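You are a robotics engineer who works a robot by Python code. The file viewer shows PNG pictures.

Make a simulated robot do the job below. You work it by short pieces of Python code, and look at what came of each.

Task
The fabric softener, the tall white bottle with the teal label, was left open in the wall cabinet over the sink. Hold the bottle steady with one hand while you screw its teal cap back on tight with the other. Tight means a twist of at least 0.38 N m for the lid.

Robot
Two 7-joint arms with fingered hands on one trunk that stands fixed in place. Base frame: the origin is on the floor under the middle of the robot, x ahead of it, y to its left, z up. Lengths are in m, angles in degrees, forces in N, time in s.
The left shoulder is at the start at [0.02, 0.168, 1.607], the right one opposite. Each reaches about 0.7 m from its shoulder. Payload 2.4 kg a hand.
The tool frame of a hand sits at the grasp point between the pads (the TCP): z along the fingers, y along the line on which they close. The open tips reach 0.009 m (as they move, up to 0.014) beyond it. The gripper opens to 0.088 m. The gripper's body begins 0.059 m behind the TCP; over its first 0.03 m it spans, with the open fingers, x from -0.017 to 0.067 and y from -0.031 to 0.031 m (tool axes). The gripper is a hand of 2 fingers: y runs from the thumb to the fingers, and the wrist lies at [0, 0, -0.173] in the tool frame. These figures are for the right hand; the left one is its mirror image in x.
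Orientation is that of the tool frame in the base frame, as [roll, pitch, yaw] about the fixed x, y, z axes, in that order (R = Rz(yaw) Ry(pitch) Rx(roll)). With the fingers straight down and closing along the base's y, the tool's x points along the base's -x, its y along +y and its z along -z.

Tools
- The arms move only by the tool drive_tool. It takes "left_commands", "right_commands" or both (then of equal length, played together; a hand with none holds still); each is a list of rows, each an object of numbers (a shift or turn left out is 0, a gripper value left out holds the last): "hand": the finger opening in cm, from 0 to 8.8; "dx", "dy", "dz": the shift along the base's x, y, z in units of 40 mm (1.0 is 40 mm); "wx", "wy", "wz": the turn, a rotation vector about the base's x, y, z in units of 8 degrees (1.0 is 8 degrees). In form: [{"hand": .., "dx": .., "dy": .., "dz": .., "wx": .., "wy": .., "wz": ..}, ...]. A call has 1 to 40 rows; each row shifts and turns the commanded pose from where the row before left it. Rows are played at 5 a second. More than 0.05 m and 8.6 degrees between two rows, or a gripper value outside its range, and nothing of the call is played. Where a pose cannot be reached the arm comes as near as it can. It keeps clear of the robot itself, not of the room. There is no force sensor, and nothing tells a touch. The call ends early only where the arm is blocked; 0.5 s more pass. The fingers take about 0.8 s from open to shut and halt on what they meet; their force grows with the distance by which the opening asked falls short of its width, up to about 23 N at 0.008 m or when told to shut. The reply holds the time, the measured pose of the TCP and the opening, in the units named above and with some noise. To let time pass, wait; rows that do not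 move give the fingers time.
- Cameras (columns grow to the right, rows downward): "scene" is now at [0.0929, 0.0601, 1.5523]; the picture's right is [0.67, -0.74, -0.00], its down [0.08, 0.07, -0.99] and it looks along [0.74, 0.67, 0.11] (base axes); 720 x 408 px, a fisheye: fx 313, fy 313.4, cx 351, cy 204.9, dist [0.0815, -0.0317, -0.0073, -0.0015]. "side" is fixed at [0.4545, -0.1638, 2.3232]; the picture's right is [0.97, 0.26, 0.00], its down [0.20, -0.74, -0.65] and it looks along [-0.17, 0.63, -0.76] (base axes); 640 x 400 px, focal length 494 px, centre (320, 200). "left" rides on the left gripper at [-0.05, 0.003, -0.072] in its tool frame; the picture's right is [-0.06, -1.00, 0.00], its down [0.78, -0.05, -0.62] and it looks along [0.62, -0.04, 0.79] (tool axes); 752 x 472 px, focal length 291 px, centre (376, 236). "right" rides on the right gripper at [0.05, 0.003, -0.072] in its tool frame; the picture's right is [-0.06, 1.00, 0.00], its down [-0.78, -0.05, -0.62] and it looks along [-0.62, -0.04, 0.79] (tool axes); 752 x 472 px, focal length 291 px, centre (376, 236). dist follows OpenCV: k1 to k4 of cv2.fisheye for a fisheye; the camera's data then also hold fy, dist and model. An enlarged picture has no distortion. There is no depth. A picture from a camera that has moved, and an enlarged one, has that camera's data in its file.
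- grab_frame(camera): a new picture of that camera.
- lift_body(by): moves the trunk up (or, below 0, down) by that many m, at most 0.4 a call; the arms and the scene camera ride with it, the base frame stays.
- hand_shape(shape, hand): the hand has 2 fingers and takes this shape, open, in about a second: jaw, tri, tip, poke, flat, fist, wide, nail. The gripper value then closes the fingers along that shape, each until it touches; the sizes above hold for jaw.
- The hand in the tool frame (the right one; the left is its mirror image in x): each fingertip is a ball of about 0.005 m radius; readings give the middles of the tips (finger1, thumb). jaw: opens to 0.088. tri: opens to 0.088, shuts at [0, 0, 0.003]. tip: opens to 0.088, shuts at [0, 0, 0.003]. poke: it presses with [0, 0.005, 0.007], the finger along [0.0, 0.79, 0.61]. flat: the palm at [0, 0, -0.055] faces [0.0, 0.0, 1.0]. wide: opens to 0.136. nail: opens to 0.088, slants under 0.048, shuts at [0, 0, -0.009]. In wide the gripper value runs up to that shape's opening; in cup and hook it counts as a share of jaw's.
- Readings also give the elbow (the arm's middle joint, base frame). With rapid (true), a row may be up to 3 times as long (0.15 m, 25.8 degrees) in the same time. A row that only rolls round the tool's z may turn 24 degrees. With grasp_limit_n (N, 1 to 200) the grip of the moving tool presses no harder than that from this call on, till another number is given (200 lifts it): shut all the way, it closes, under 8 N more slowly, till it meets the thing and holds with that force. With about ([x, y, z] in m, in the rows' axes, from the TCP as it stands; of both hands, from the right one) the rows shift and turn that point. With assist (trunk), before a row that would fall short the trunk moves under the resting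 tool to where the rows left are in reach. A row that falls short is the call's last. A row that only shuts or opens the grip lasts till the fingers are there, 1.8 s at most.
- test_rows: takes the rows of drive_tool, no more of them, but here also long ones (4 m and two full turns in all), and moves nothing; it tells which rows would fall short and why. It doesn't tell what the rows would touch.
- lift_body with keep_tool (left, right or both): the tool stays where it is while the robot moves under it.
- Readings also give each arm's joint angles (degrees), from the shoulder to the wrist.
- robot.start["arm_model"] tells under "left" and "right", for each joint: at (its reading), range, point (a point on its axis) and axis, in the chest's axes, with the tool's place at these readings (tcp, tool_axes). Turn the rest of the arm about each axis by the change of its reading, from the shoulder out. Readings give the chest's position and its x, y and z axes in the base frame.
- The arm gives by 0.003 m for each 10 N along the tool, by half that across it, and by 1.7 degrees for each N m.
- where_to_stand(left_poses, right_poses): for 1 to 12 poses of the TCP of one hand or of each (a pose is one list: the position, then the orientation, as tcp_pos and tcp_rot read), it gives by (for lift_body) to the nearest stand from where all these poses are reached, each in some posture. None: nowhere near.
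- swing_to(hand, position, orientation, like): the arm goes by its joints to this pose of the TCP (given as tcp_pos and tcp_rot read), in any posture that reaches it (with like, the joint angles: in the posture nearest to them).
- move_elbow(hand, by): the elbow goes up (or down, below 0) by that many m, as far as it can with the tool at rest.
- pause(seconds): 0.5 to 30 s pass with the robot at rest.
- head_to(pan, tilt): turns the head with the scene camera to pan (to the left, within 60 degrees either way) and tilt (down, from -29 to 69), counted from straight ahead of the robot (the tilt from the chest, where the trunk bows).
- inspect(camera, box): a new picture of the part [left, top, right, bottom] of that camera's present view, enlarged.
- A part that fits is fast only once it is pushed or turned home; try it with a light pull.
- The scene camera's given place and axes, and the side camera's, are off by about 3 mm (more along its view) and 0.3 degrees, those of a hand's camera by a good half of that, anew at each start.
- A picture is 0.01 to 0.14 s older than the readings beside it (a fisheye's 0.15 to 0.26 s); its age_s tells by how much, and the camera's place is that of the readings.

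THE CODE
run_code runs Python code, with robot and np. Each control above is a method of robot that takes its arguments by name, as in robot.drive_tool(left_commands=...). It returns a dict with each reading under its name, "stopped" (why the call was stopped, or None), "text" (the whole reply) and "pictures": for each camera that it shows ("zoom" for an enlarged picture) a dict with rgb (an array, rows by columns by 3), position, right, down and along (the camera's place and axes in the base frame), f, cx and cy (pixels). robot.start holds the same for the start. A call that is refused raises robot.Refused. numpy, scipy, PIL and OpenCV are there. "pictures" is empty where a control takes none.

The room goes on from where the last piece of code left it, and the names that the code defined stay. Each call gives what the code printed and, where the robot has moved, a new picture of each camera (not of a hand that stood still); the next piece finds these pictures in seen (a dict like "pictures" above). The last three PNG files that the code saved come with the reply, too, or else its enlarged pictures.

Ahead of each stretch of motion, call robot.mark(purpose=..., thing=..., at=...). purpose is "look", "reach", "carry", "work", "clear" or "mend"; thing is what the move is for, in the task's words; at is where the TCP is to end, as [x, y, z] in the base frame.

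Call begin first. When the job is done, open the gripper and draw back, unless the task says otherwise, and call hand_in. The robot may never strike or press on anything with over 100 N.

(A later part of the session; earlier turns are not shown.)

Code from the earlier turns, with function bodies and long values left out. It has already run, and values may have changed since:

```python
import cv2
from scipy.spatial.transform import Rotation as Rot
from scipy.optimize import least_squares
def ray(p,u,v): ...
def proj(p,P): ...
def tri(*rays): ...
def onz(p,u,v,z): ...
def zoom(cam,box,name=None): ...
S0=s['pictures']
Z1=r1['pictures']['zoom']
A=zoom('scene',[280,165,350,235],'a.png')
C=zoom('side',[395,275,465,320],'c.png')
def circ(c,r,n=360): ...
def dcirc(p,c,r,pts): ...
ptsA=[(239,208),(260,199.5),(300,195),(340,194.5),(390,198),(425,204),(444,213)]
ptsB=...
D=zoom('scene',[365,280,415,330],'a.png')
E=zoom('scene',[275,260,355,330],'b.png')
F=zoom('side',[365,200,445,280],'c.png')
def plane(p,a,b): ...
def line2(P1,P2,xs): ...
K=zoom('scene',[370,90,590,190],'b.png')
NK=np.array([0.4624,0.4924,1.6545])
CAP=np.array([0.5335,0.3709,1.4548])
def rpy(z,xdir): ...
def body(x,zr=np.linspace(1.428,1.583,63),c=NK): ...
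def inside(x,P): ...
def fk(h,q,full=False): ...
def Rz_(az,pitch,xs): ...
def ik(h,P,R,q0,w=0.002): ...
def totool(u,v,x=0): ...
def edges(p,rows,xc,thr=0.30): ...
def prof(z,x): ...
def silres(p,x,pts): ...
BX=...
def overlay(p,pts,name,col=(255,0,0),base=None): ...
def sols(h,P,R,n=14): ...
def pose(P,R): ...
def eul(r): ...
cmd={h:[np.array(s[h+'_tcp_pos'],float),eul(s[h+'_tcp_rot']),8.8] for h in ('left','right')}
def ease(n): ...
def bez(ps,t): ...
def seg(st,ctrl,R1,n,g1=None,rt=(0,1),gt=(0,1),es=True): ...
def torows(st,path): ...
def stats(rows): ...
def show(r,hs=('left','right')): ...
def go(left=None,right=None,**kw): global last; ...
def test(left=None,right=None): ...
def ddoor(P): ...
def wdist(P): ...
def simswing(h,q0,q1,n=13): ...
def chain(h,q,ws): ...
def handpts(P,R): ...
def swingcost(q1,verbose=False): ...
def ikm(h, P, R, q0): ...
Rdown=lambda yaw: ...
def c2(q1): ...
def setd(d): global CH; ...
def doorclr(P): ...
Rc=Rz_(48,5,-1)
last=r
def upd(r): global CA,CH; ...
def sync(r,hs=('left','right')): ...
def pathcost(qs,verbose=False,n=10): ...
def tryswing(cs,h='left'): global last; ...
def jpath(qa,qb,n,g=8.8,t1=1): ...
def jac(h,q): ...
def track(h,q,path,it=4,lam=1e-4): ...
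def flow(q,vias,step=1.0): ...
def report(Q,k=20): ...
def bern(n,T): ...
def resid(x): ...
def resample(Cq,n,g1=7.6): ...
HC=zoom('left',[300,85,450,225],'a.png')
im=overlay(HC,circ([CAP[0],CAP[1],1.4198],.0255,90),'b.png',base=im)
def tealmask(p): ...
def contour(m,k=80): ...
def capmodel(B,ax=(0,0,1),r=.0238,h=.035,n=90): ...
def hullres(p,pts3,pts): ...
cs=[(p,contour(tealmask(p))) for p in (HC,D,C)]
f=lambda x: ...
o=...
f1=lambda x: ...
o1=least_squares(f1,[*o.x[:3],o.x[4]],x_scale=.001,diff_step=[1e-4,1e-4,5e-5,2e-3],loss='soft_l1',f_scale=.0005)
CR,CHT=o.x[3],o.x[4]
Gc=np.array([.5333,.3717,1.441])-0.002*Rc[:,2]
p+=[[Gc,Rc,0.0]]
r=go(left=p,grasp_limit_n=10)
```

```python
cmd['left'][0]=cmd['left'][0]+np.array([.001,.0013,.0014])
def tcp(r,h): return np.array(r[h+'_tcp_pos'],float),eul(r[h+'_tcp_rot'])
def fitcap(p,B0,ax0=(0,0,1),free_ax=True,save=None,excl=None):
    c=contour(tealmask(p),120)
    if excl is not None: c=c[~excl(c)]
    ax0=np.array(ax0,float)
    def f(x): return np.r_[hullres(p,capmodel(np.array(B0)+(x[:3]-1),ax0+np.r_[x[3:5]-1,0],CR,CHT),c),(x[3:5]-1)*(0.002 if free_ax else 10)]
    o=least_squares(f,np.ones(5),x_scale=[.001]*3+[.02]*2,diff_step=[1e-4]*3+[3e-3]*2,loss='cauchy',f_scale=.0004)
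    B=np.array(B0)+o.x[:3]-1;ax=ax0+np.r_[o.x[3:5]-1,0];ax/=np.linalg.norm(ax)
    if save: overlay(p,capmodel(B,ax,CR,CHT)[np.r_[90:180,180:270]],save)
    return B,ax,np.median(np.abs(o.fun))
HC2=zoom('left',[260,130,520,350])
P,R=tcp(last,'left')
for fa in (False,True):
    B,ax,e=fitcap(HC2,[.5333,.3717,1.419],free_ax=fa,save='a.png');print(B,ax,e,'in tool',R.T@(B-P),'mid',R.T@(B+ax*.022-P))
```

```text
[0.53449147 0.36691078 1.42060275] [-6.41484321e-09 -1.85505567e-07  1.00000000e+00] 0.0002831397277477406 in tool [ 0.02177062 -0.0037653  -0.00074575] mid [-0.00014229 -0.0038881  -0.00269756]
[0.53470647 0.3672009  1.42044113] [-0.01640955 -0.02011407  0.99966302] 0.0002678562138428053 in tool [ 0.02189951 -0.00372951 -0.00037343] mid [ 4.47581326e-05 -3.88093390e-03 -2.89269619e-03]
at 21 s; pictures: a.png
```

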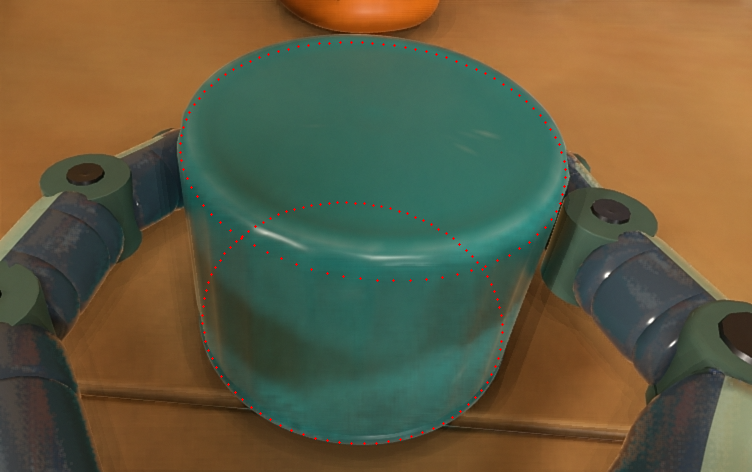

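```python
robot.mark(purpose='carry',thing='teal cap',at=[float(NK[0]),float(NK[1]),1.668])
Pb=tcp(last,'left')[0];Pbr=tcp(last,'right')[0]
r=robot.lift_body(by=0.243);last=r;upd(r)
cmd['left'][0]=cmd['left'][0]+[0,0,0.243];cmd['right'][0]=cmd['right'][0]+[0,0,0.243]
show(r);print(r['chest position'],r['chest axes'],r['head pan, tilt'])
HC3=zoom('left',[260,130,520,350])
P,R=tcp(last,'left')
for fa in (False,True):
    B,ax,e=fitcap(HC3,P+R@np.array([.0218,-.0038,-.0007]),free_ax=fa,save='a.png');print(B,ax,e,'in tool',R.T@(B-P),'mid',R.T@(B+ax*.022-P))
```

```text
t 24.2 stopped None
left [0.5334 0.3719 1.6849] err mm [ 0.4  0.4 -0.7] deg [-0.28 -0.18 -0.09] w 0.0418 [[-0.0002, 0.0235, 0.0033], [0.0002, -0.0291, 0.003]] q [92.3, -0.5, 18.7, 65.3, -53.9, -66.7, 96.4] el [0.2901, 0.1747, 1.4955]
right [0.2498 0.0077 1.637 ] err mm [ 0.5  0.  -0.4] deg [0. 0. 0.] w 0.0882 [[0.0005, 0.0491, 0.0035], [0.0004, -0.0497, 0.0032]] q [147.2, 12.1, -88.7, 72.5, -36.8, 115.1, 163.9] el [0.1666, -0.1968, 1.684]
[0.0053, 0.0016, 1.4574] [[1.0, 0.0, -0.0067], [0.0, 1.0, -0.0005], [0.0067, 0.0005, 1.0]] [22.9, -6.4]
[0.53371993 0.36698172 1.66248237] [-1.54927711e-07 -9.84184305e-08  1.00000000e+00] 0.0007465184408397513 in tool [ 0.02265334 -0.00340869 -0.00143147] mid [ 0.00074043 -0.00353149 -0.00338329]
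[0.53424519 0.36738298 1.66218242] [-0.03948439 -0.02918698  0.99879382] 0.0005861640763968874 in tool [ 0.02289511 -0.00352789 -0.00075751] mid [ 0.00110138 -0.00343625 -0.00376165]
at 24 s; pictures: scene, right, left, side, a.png
```

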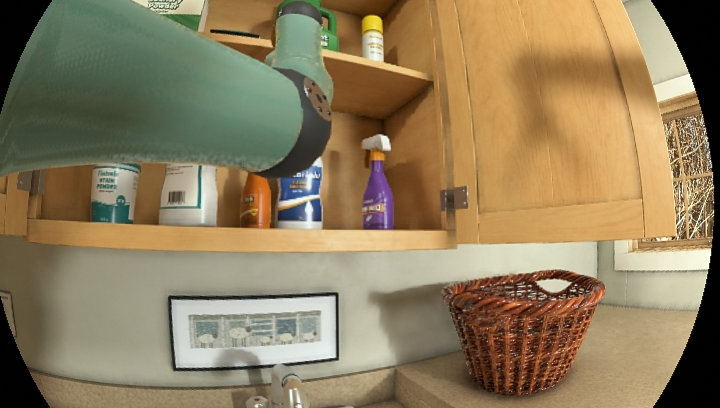

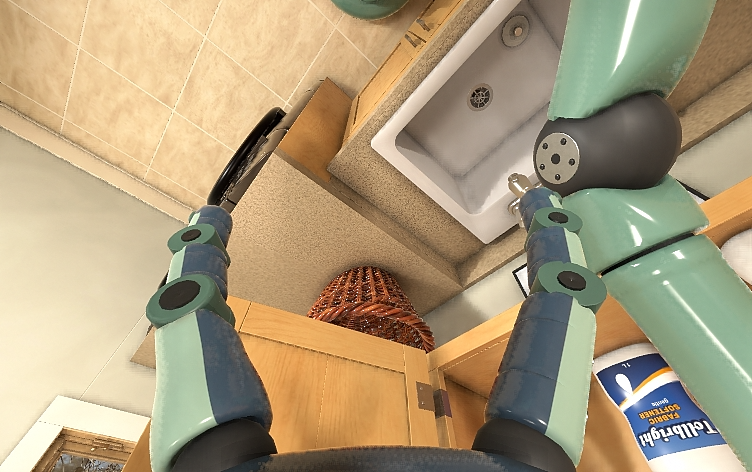

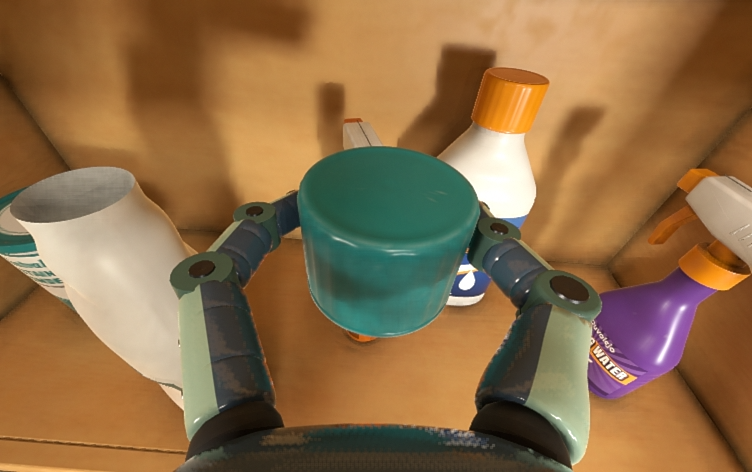

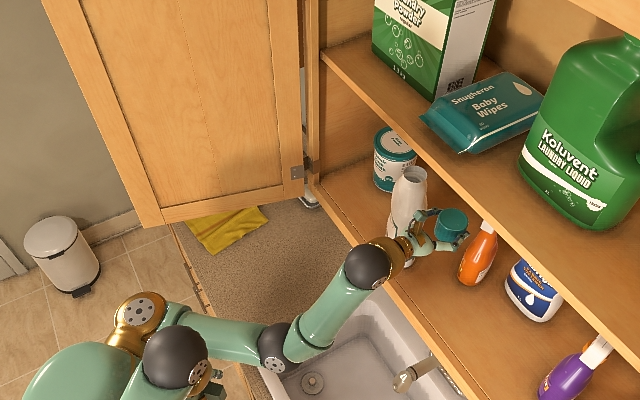

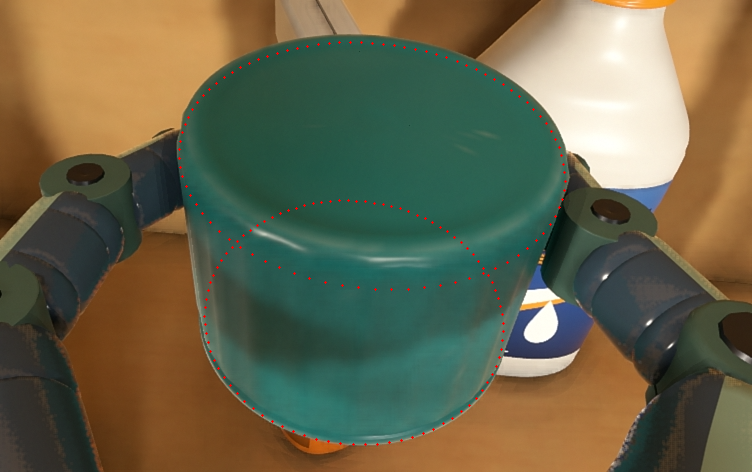

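```python
HN=zoom('left',[0,145,160,245],'a.png')
SC=zoom('side',[385,155,495,255],'b.png')
im=overlay(HN,circ(NK,.0222,60),'c.png')
```

```text
at 24 s; pictures: a.png, b.png, c.png
```

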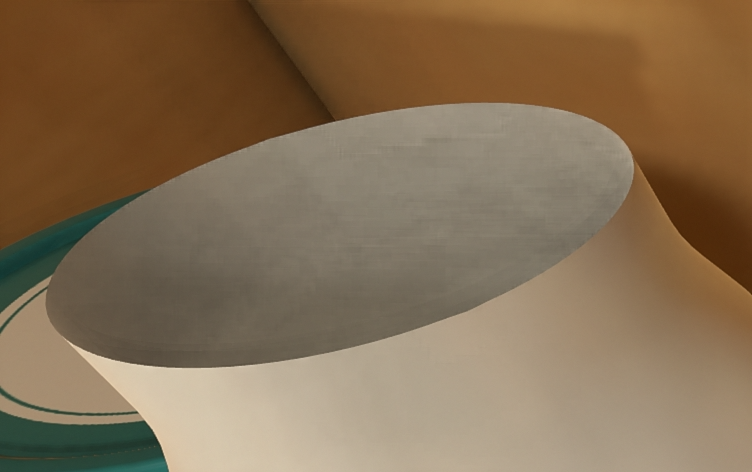

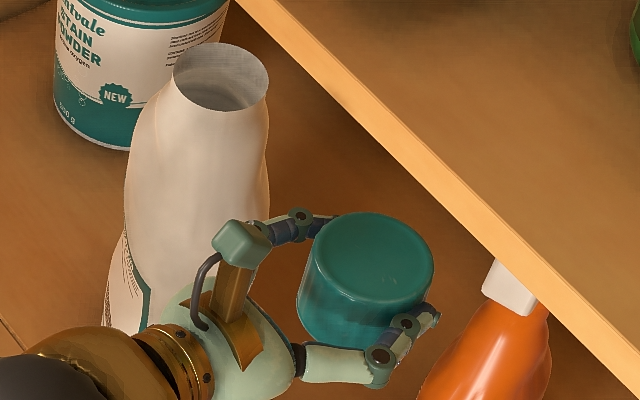

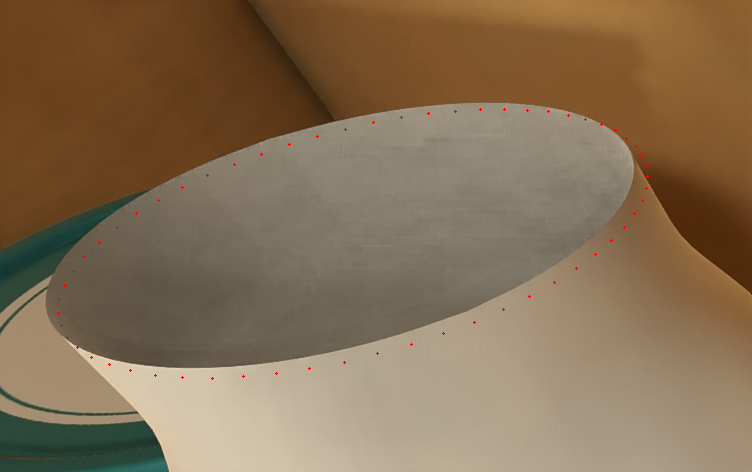

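```python
ptsHN=[(46,300),(65,255),(110,213),(160,184),(250,146),(336,121),(420,107),(490,102.5),(560,109),(612,130),(634,168),(615,212),(560,262),(470,310),(380,341),(280,362),(190,368),(115,361),(65,338)]
o=least_squares(lambda x:dcirc(HN,x[:3],.0222,ptsHN),NK,x_scale=.001,diff_step=1e-4);print('hand only',o.x,np.abs(o.fun).max())
o=least_squares(lambda x:np.r_[dcirc(HN,x[:3],x[3],ptsHN),dcirc(B_ if False else globals()['Bz'],x[:3],x[3],ptsB)] if 'Bz' in globals() else np.r_[dcirc(HN,x[:3],x[3],ptsHN),dcirc(A,x[:3],x[3],ptsA)],[*NK,.0222],x_scale=.001,diff_step=1e-4);print('hand+scene',o.x,np.abs(o.fun).max())
ptsSC=[(173,72),(182,52),(215,42),(250,52),(268,80),(257,103),(225,112),(190,101)]
o=least_squares(lambda x:np.r_[dcirc(HN,x[:3],x[3],ptsHN),dcirc(SC,x[:3],x[3],ptsSC)],[*NK,.0222],x_scale=.001,diff_step=1e-4);print('hand+side',o.x,np.abs(o.fun).max())
P,R=tcp(last,'left');Bt=np.array([.0218,-.0038,-.0007]);Bw=P+R@Bt;print('cap bottom',Bw)
im=overlay(SC,capmodel(Bw,(0,0,1),CR,CHT)[np.r_[90:180:2,180:270:2]],None);overlay(SC,circ(o.x[:3],o.x[3],40),'a.png',base=im);
```

```text
hand only [0.46162424 0.49465178 1.65445168] 0.00032522973634753174
hand+scene [0.46182681 0.4937788  1.6548308  0.02218968] 0.001189618511790486
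hand+side [0.46217139 0.49114361 1.65617529 0.02186975] 0.0007188303806516593
cap bottom [0.53454615 0.36731929 1.66326962]
at 24 s; pictures: a.png
```

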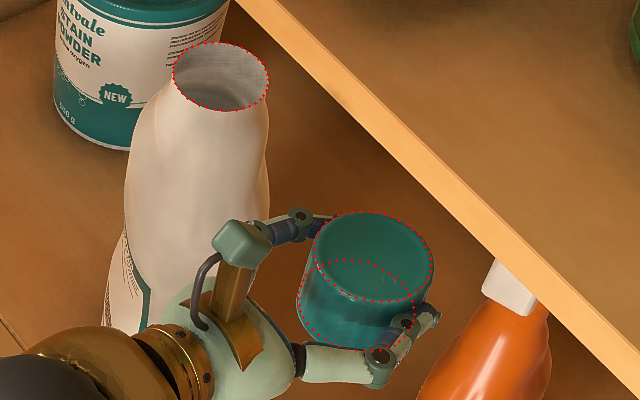

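```python
NK=np.array([.4620,.4930,1.6552])
Rn=Rz_(52,5,-1)
dR=Rn@cmd['left'][1].T
Pm,Rm=tcp(last,'left');offB=Pm+Rm@Bt-cmd['left'][0]
tgt=np.array([NK[0],NK[1],NK[2]+.0075])-dR@offB
p=seg(cmd['left'],[tgt],Rn,8);print(stats(torows(cmd['left'],p)))
r=go(left=p);upd(r)
P,R=tcp(last,'left');print('cap bottom',P+R@Bt,'axis',R@Rc.T@[0,0,1])
HC4=zoom('left',[280,240,490,400],'a.png');SC2=zoom('side',[385,135,455,205],'b.png')
```

```text
(8, np.float64(0.0244), np.float64(0.67))
t 26.4 stopped None
left [0.4589 0.4972 1.6858] err mm [-1.2  0.1  0.8] deg [-0.11  0.18 -0.2 ] w 0.0417 [[-0.0002, 0.0235, 0.0033], [0.0002, -0.0291, 0.003]] q [92.7, 12.3, 26.8, 72.9, -42.5, -66.4, 79.0] el [0.2828, 0.2386, 1.4946]
cap bottom [0.46021164 0.49276654 1.66414835] axis [0.00314776 0.00195351 0.99999314]
at 26 s; pictures: scene, left, side, a.png, b.png
```

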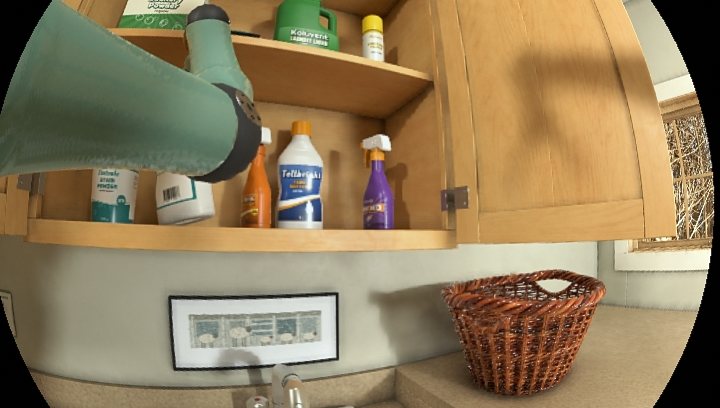

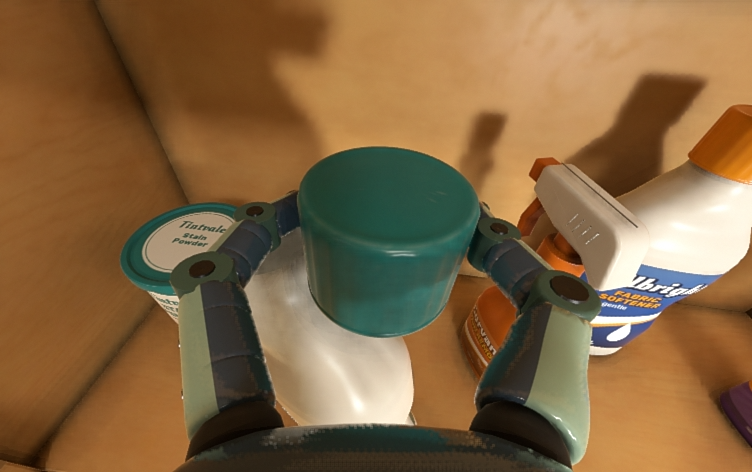

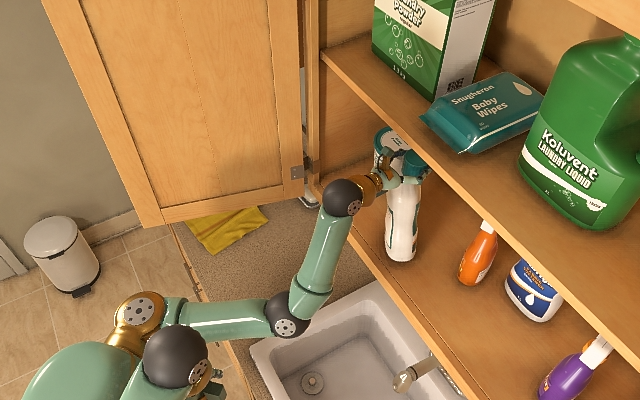

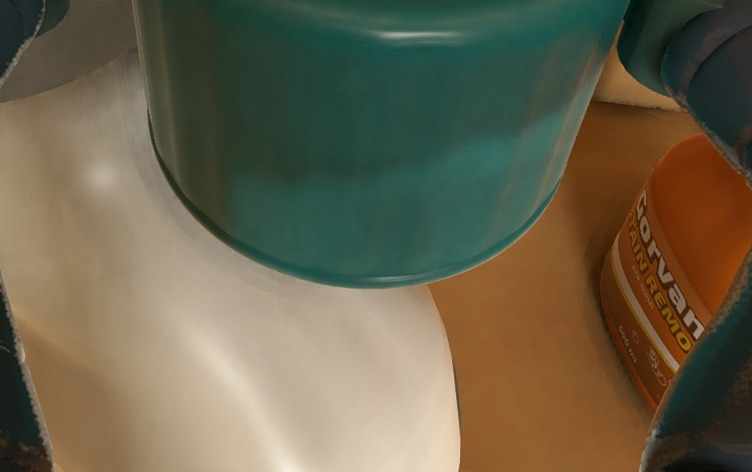

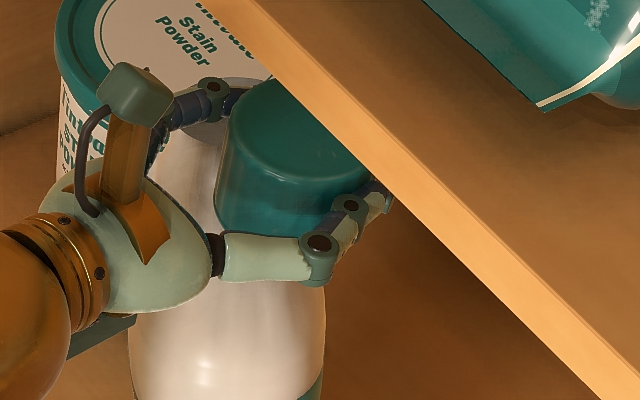

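```python
T1=zoom('scene',[135,160,245,245],'a.png')
T2=zoom('left',[170,180,430,430],'b.png')
T3=zoom('side',[355,135,455,275],'c.png')
```

```text
at 26 s; pictures: a.png, b.png, c.png
```

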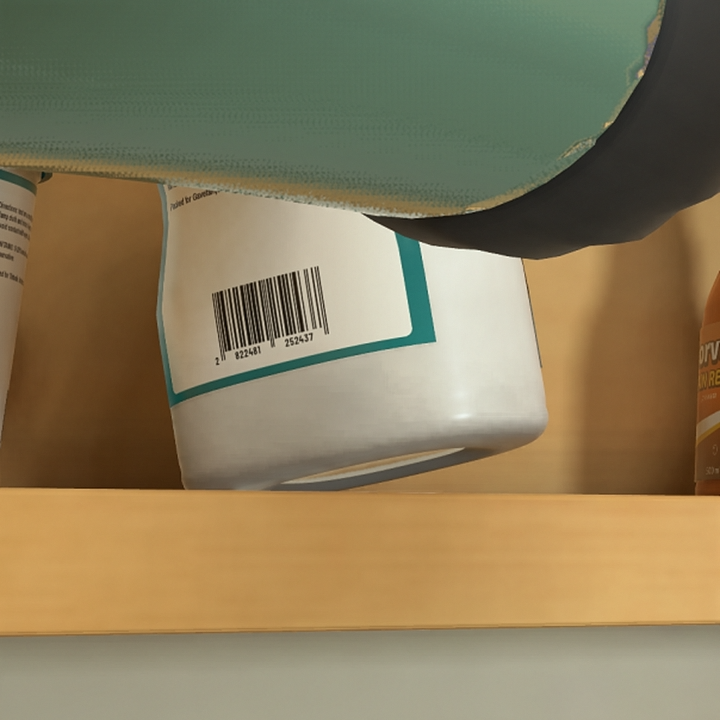

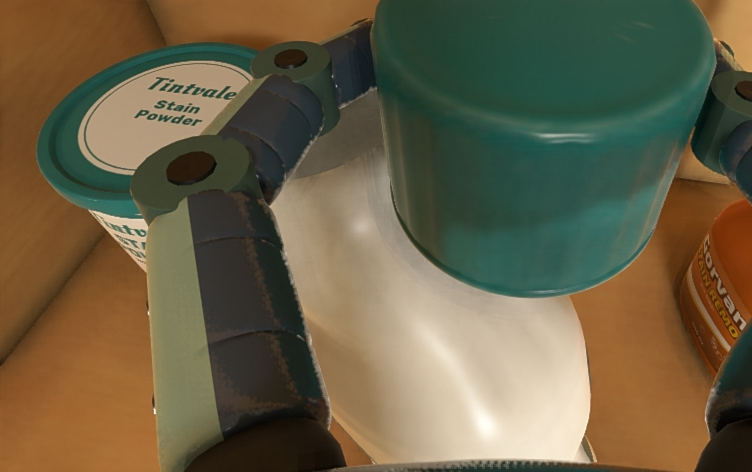

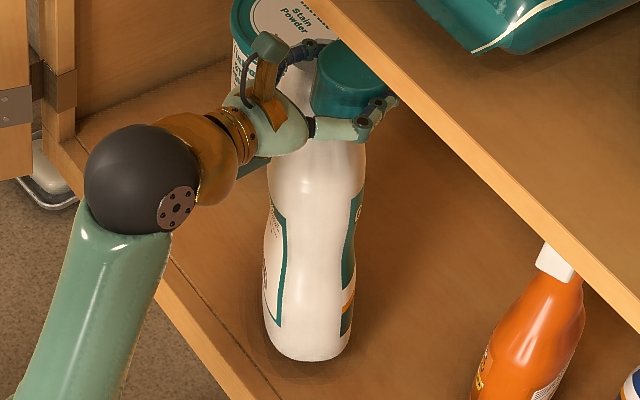

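```python
NK0=np.array([0.4624,0.4924,1.6545])
def onbody(p,u,v):
    o,d=ray(p,u,v);ts=np.linspace(.3,1.3,4001);NKs=NK
    best=None
    for t in ts:
        P=o+t*d;dd=P-NK0;a,b=prof(P[2],BX);phi=BX[0]
        A_=dd[0]*np.cos(phi)+dd[1]*np.sin(phi);B_=-dd[0]*np.sin(phi)+dd[1]*np.cos(phi)
        if abs(A_/a)**BX[3]+abs(B_/b)**BX[3]<=1 and 1.42<P[2]<1.585: return P
fe={'BR':np.array([0.4501,0.4416,1.4497]),'TR':np.array([0.4497,0.4417,1.5527]),'bTL':onbody(E,176,222),'bTR':onbody(E,321,234),'fT':onbody(F,403,118),'fB':onbody(F,358,305)}
print(fe)
obs=[(T1,'BR',(436,342)),(T1,'bTL',(213,293)),(T1,'bTR',(318,266)),(T3,'TR',(286,219)),(T3,'BR',(280,327)),(T3,'fT',(351,200)),(T3,'fB',(340,337))]
rim=[(SC2,[(182,128),(200,141),(222,148),(225,77),(262,80)]),(T2,[(290,178),(340,165),(381,146)]),(HC4,[(0,103),(70,82),(134,48)])]
BASE0=np.array([NK0[0],NK0[1],1.4195])
def T(x,P): return BASE0+(x[:3]-1)+(np.atleast_2d(P)-BASE0)@Rot.from_rotvec(x[3:]-1).as_matrix().T
def f(x):
    out=[]
    for p,k,uv in obs:
        if fe[k] is None: continue
        Pw=T(x,fe[k]);out+=list((proj(p,Pw)[0]-uv)/p['f']*np.linalg.norm(Pw-p['position']))
    c=T(x,circ(NK0,.022,720))
    for p,pts in rim:
        q=proj(p,c);out+=[np.min(np.linalg.norm(q-a,axis=1))/p['f']*np.linalg.norm(c[0]-p['position']) for a in pts]
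    return np.array(out)
o=least_squares(f,1+np.array([0,0,.009,-.15,-.08,0]),x_scale=[.001]*3+[.01]*3,diff_step=1e-4,loss='soft_l1',f_scale=.001)
xb=o.x;print('shift',xb[:3]-1,'rot',np.degrees(xb[3:]-1),np.round(o.fun*1000,1))
nk=T(xb,NK0)[0];axb=Rot.from_rotvec(xb[3:]-1).apply([0,0,1]);P,R=tcp(last,'left');Bw=P+R@Bt
print('neck',nk,'axis',axb,'cap bottom',Bw,'horizontal gap of axes',np.linalg.norm((nk-Bw)[:2]))
c=T(xb,circ(NK0,.022,360));dd=np.linalg.norm((c-Bw)[:,:2],axis=1);print('nearest rim point',c[dd.argmin()],dd.min())
overlay(T2,c[::6],'a.png');overlay(SC2,c[::6],'b.png')
print('toll top',tri(ray(HC3 and seen['left'] if False else K,122,506),ray(Z1,613,92),ray(S0['right'],668,424)))
```

```text
{'BR': array([0.4501, 0.4416, 1.4497]), 'TR': array([0.4497, 0.4417, 1.5527]), 'bTL': array([0.42623595, 0.50088487, 1.47880108]), 'bTR': array([0.43397323, 0.46537824, 1.47897768]), 'fT': array([0.49354543, 0.44891263, 1.56867946]), 'fB': array([0.49490839, 0.45126412, 1.43545913])}
shift [ 0.00165398 -0.00125634  0.00758503] rot [-11.318507    -6.41318247  -1.55516602] [-0.5 -0.9 -0.8  0.2 -1.7 -1.2 -0.2 -0.9  1.   0.5  1.   1.4  2.5  4.5
  0.1  0.5  0.7  0.8  0.4  0.9  0.4  0.7  0.4  0.2  0.4]
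neck [0.43860608 0.53751869 1.65605393] axis [-0.10828893  0.19734057  0.97433578] cap bottom [0.46021164 0.49276654 1.66414835] horizontal gap of axes 0.0496946232289006
nearest rim point [0.44778471 0.51814576 1.66099783] 0.028258331253464344
toll top (array([0.7282035 , 0.4275845 , 1.68289104]), [0.0007, 0.0002, 0.001])
at 26 s; pictures: a.png, b.png
```

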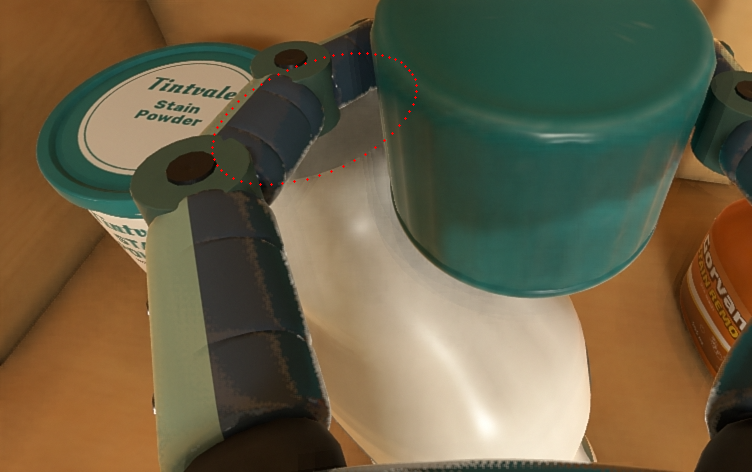

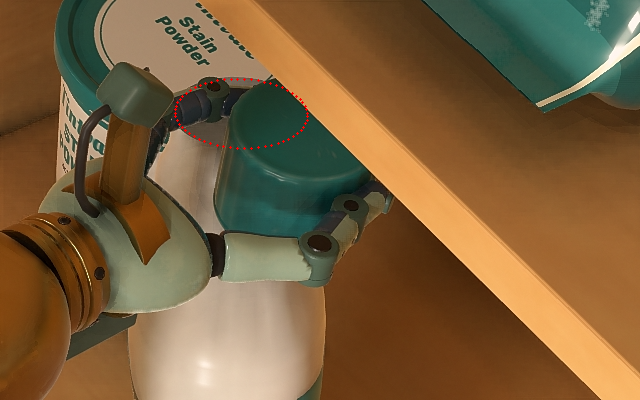

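```python
u_=np.array([0.5334-0.4589,0.3719-0.4972,0]);u_/=np.linalg.norm(u_)
tgt=cmd['left'][0]+u_*0.068
robot.mark(purpose='mend',thing='fabric softener bottle',at=tgt.tolist())
p=seg(cmd['left'],[tgt],None,14);print(stats(torows(cmd['left'],p)))
r=go(left=p);upd(r)
T4=zoom('scene',[135,160,245,245],'a.png')
T5=zoom('side',[355,135,455,275],'b.png')
```

```text
(14, np.float64(0.0066), np.float64(0.0))
t 29.6 stopped None
left [0.4953 0.4375 1.685 ] err mm [ 0.4 -1.1 -0. ] deg [-0.12  0.17 -0.2 ] w 0.0415 [[-0.0002, 0.0235, 0.0033], [0.0002, -0.0291, 0.003]] q [91.9, 5.5, 22.5, 70.3, -50.4, -66.5, 88.4] el [0.2869, 0.2044, 1.4905]
at 30 s; pictures: scene, left, side, a.png, b.png
```

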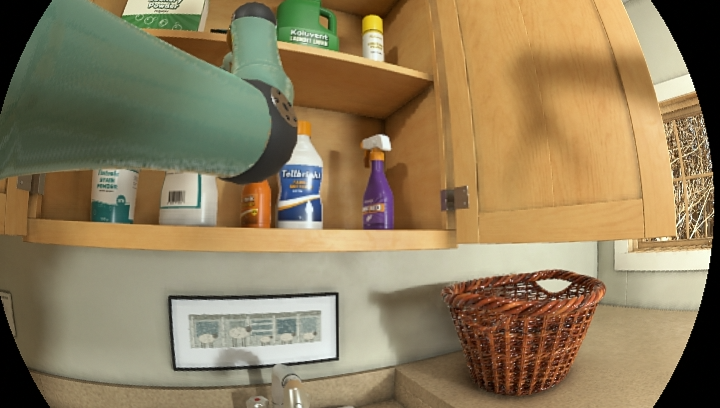

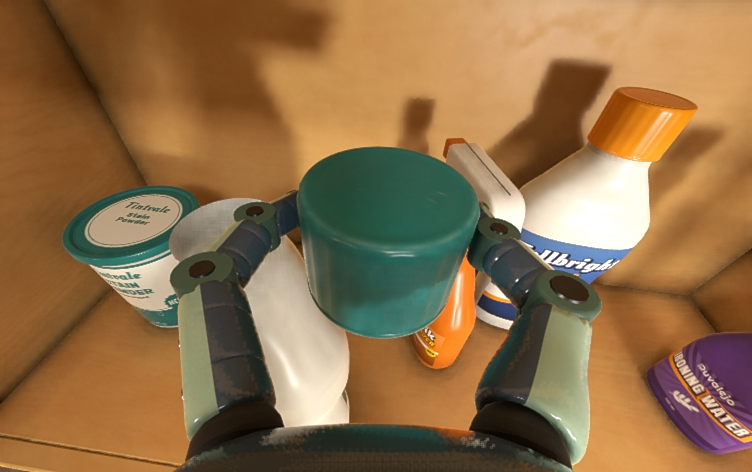

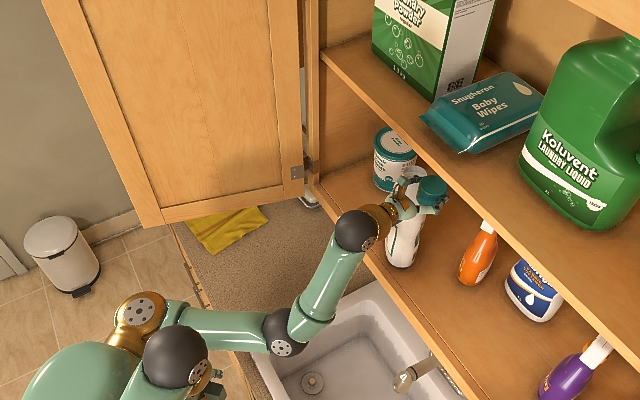

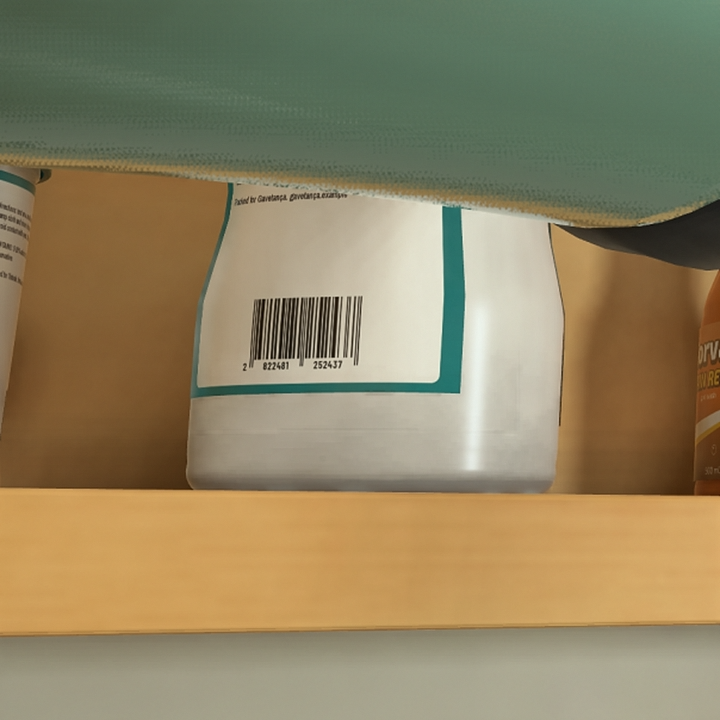

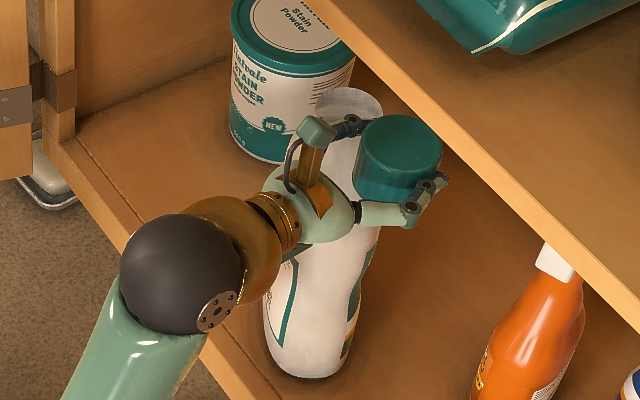

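```python
HN2=zoom('left',[160,185,320,285],'a.png')
SC3=zoom('side',[385,155,455,205],'b.png')
overlay(HN2,circ(NK,.022,60),'a.png');
P,R=tcp(last,'left')
box=np.array([[x,y,z] for x in(-.067,-.04) for y in(-.012,.018) for z in(-.059,-.089)])
im=overlay(SC3,circ(NK,.022,60),None);overlay(SC3,P+box@R.T,'b.png',(0,255,0),im)
for p,k,uv in [(T4,'BR',(459,393)),(T4,'bTL',(254,298)),(T4,'bTR',(361,296)),(T5,'TR',(299,262)),(T5,'BR',(282,349))]:
    print(k,np.round((proj(p,fe[k])[0]-uv)/p['f']*np.linalg.norm(fe[k]-p['position'])*1000,1))
```

```text
BR [-0.9 -0.6]
bTL [-1.8 -1.3]
bTR [-1.7 -2. ]
TR [-0.4  0.2]
BR [ 0.3 -1.7]
at 30 s; pictures: a.png, b.png
```

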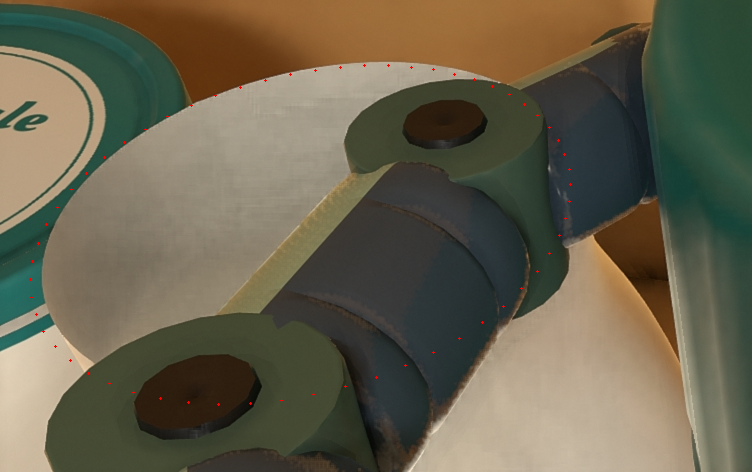

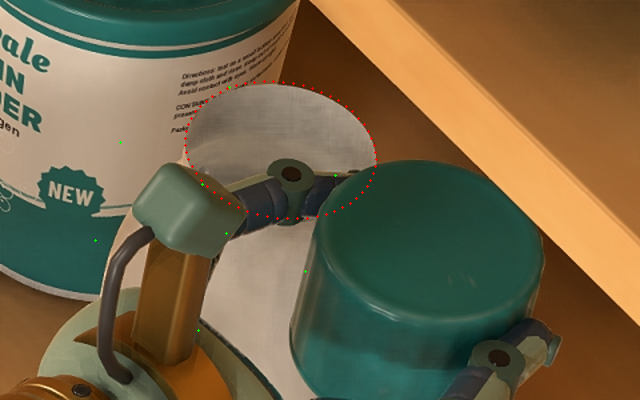

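```python
NK=np.array([.4626,.4926,1.655])
Pm,Rm=tcp(last,'left');offB=Rm@Bt
tgt=np.array([NK[0],NK[1],1.691])-offB
robot.mark(purpose='carry',thing='teal cap',at=[float(tgt[0]),float(tgt[1]),1.68])
P0=cmd['left'][0];up=np.array([P0[0],P0[1],tgt[2]+.001])
p=[[P0+(up-P0)*a+(tgt-up)*b,Rn,0.0] for a,b in [(.15,0),(.45,0),(.75,0),(.95,.03),(1,.12),(1,.28),(1,.48),(1,.68),(1,.85),(1,.96),(1,1)]]
print(stats(torows(cmd['left'],p)))
r=go(left=p);upd(r)
P,R=tcp(last,'left');print('cap bottom',P+R@Bt)
HC5=zoom('left',[280,280,490,420],'a.png');SC4=zoom('side',[385,135,455,205],'b.png')
overlay(HC5,circ(NK,.022,60),'c.png');
```

```text
(11, np.float64(0.0135), np.float64(0.0))
t 32.6 stopped None
left [0.4619 0.4953 1.7125] err mm [ 0.6 -1.7 -0.2] deg [-0.13  0.16 -0.2 ] w 0.0418 [[-0.0002, 0.0235, 0.0033], [0.0002, -0.0291, 0.003]] q [98.8, 12.9, 25.5, 65.5, -45.2, -65.7, 81.0] el [0.2732, 0.2401, 1.5226]
cap bottom [0.46321974 0.49086012 1.69085016]
at 33 s; pictures: scene, left, side, a.png, b.png, c.png
```

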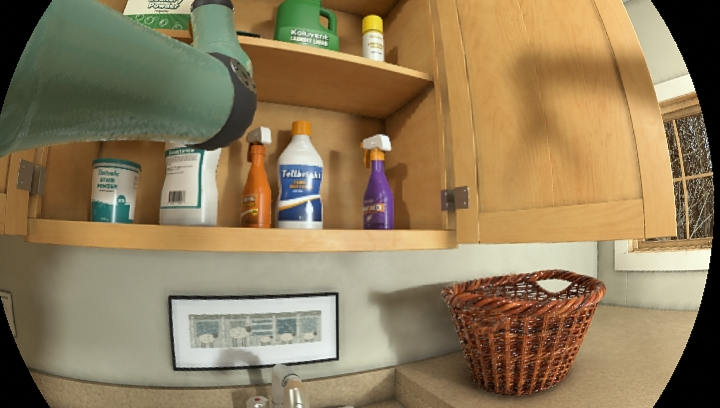

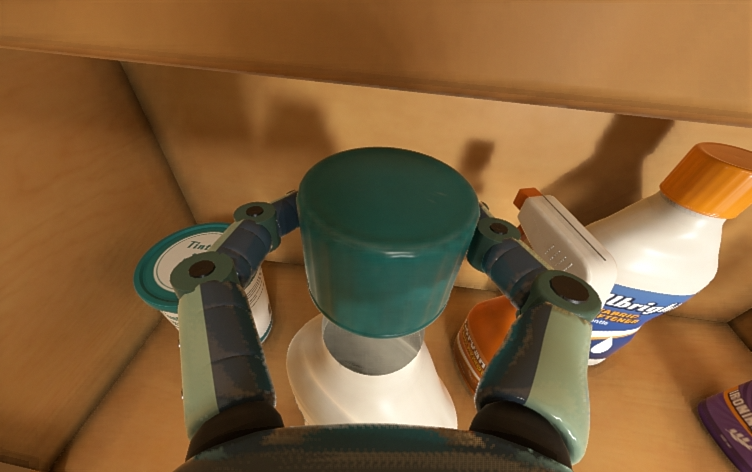

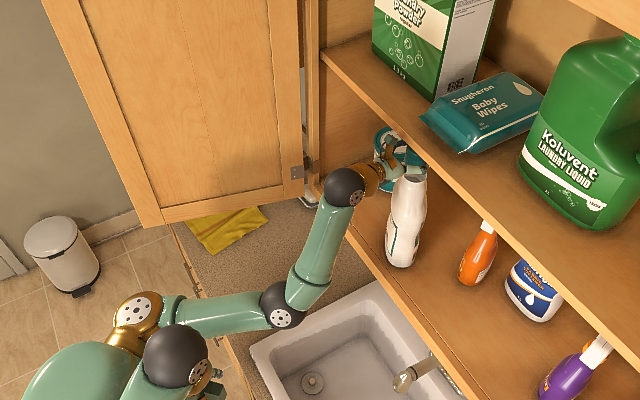

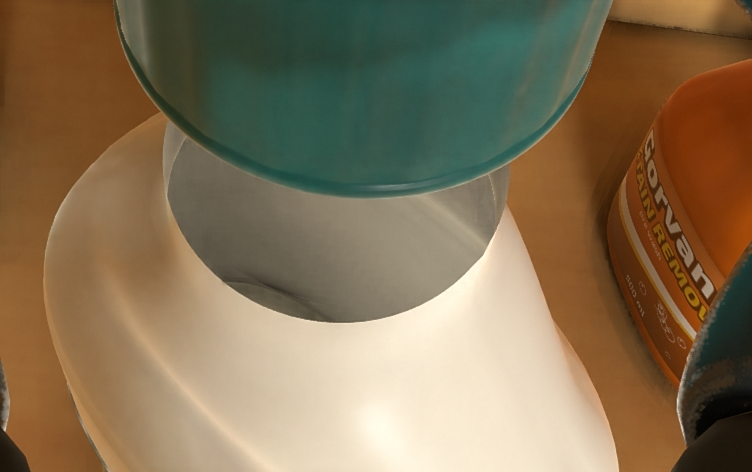

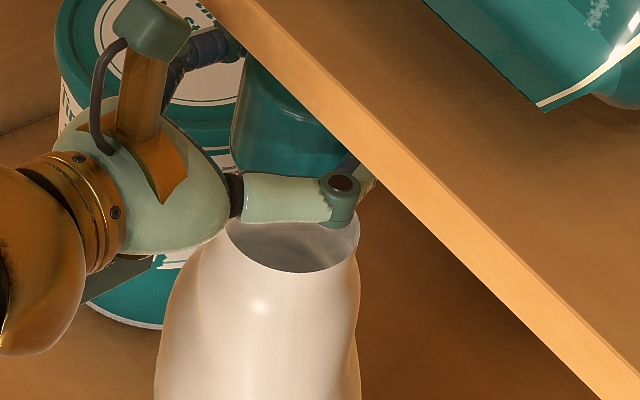

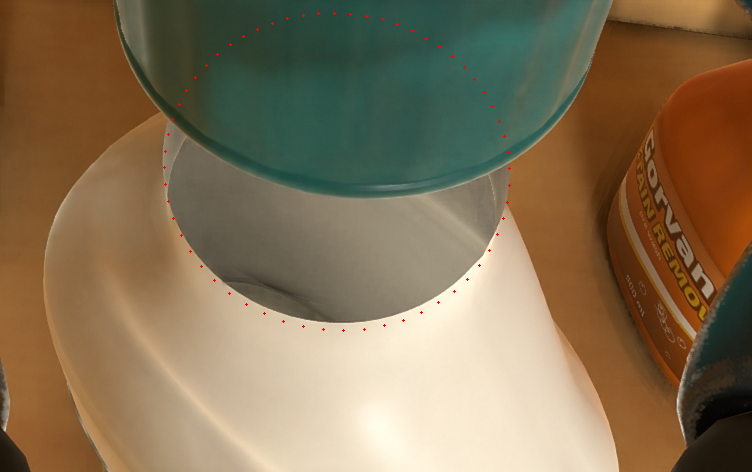

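```python
rim5=[(166,130),(163,160),(168,200),(183,236),(215,277),(260,306),(300,319),(338,323),(385,317),(430,300),(470,270),(497,232),(508,190)]
rimS=[(226,232),(245,255),(275,269),(303,273),(335,266),(355,250),(361,228)]
for nm,f,x0 in [('hand r=.022',lambda x:dcirc(HC5,x[:3],.022,rim5),NK),('hand z=1.655',lambda x:dcirc(HC5,[x[0],x[1],1.655],x[2],rim5),[*NK[:2],.022]),('hand+side',lambda x:np.r_[dcirc(HC5,x[:3],x[3],rim5),dcirc(SC4,x[:3],x[3],rimS)],[*NK,.022])]:
    o=least_squares(f,x0,x_scale=.001,diff_step=1e-4);print(nm,o.x.round(4),np.abs(o.fun).max().round(5))
cb5=[(116,20),(128,60),(160,108),(200,145),(250,174),(310,193),(370,198),(430,193),(490,174),(545,135),(580,90),(591,55)]
P,R=tcp(last,'left');Bw=P+R@Bt
o=least_squares(lambda x:dcirc(HC5,[x[0],x[1],Bw[2]+.0005],x[2],cb5),[*Bw[:2],.0238],x_scale=.001,diff_step=1e-4);print('cap rim z fixed',o.x.round(4),np.abs(o.fun).max().round(5),Bw)
o=least_squares(lambda x:dcirc(HC5,x,.0238,cb5),Bw,x_scale=.001,diff_step=1e-4);print('cap rim r fixed',o.x.round(4),np.abs(o.fun).max().round(5))
overlay(SC4,capmodel(Bw,(0,0,1),CR,CHT)[np.r_[90:180:2,180:270:2]],'a.png');
```

```text
hand r=.022 [0.4626 0.4929 1.6562] 0.00018
hand z=1.655 [0.463  0.4934 0.0222] 0.00021
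hand+side [0.4629 0.4934 1.6539 0.022 ] 0.00097
cap rim z fixed [0.4621 0.492  0.0243] 0.00014 [0.46321974 0.49086012 1.69085016]
cap rim r fixed [0.4612 0.4911 1.6929] 0.00013
at 33 s; pictures: a.png
```

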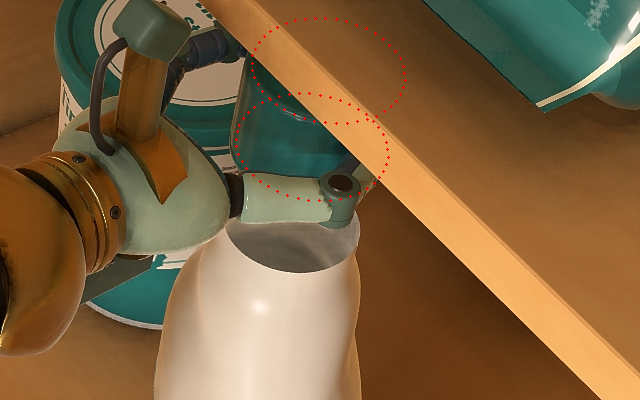

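```python
P0=cmd['left'][0].copy();dxy=np.array([.0008,.0013,0])
p=[[P0+dxy*min(1,(i+1)/2)-[0,0,z],Rn,0.0] for i,z in enumerate([.0015,.004,.007,.010,.013,.016,.019,.022])]
r=go(left=p);upd(r)
P,R=tcp(last,'left');print('cap bottom',P+R@Bt)
HC6=zoom('left',[250,130,520,420],'a.png');SC5=zoom('side',[385,135,455,205],'b.png')
im=overlay(HC6,circ([.4629,.4933,1.655],.0222,60),None);overlay(HC6,capmodel(P+R@Bt,(0,0,1),CR,CHT)[np.r_[90:180:2,180:270:2]],'a.png',(255,255,0),im);
```

```text
t 34.5 stopped None
left [0.4628 0.4972 1.6903] err mm [ 0.7 -1.1 -0.4] deg [-0.06  0.09 -0.2 ] w 0.0414 [[-0.0002, 0.0235, 0.0033], [0.0002, -0.0291, 0.003]] q [94.2, 12.2, 27.0, 70.5, -43.6, -65.4, 79.7] el [0.2808, 0.2372, 1.5001]
cap bottom [0.46414602 0.49278753 1.66864617]
at 35 s; pictures: scene, left, side, b.png, a.png
```

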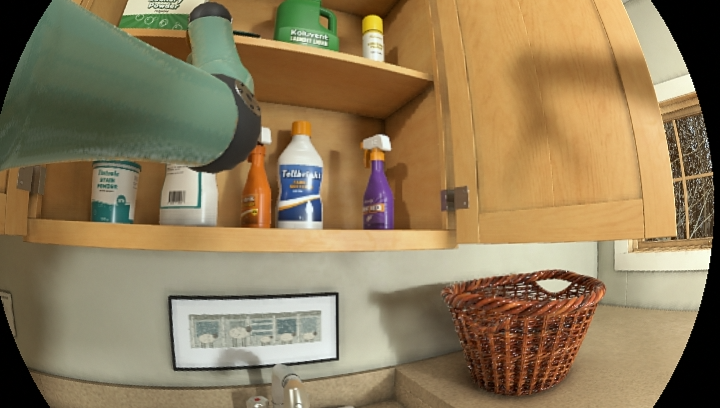

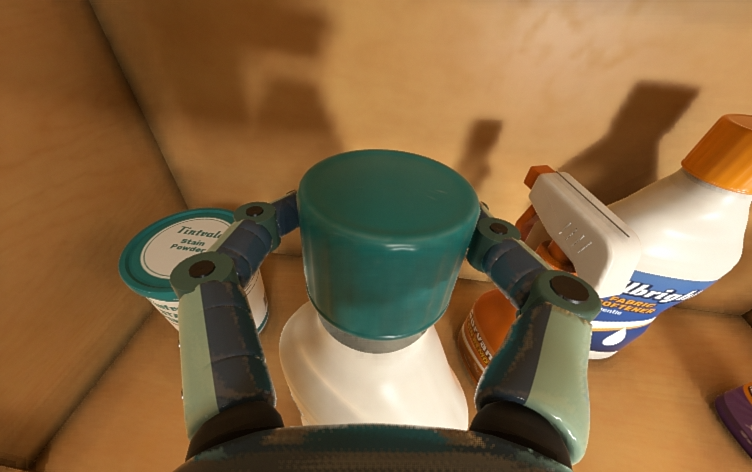

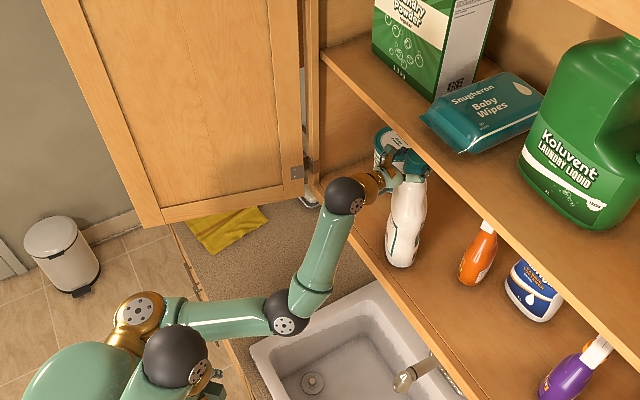

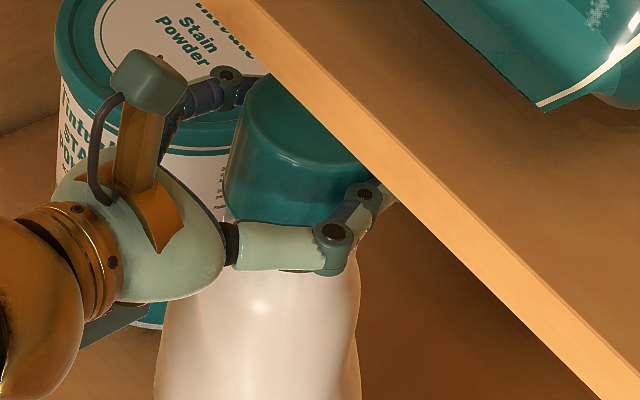

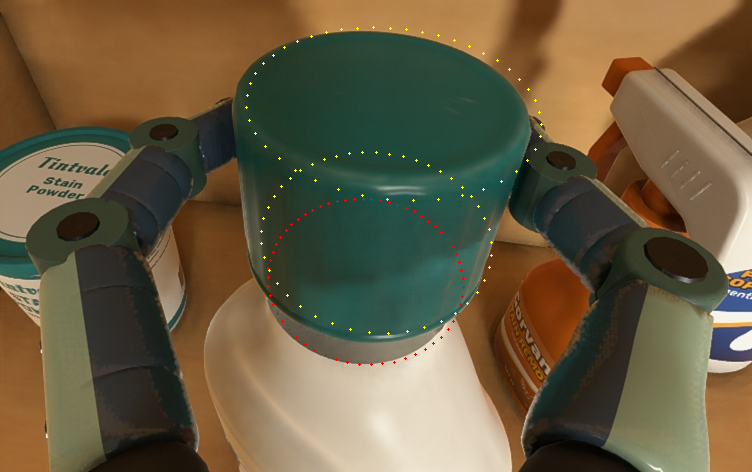

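```python
P0=cmd['left'][0].copy()
p=[[P0+np.array([-.0002,-.0004,0])-[0,0,z],Rn,0.0] for z in [.002,.005,.008,.011,.0135,.015]]
r=go(left=p);upd(r)
P,R=tcp(last,'left');print('cap bottom',P+R@Bt)
HC7=zoom('left',[250,130,520,420],'a.png');SC6=zoom('side',[385,135,455,205],'b.png')
im=overlay(HC7,circ([.4629,.4933,1.655],.0222,60),None);overlay(HC7,capmodel(P+R@Bt,(0,0,1),CR,CHT)[np.r_[90:180:2,180:270:2]],'a.png',(255,255,0),im);
```

```text
t 36.1 stopped None
left [0.4616 0.4963 1.6751] err mm [-0.3 -1.6 -0.6] deg [-0.13  0.16 -0.3 ] w 0.0414 [[-0.0002, 0.0235, 0.0033], [0.0002, -0.0291, 0.003]] q [91.0, 11.4, 27.9, 74.5, -42.6, -65.7, 78.7] el [0.283, 0.2333, 1.4853]
cap bottom [0.46291199 0.49185783 1.65345016]
at 36 s; pictures: scene, left, side, b.png, a.png
```

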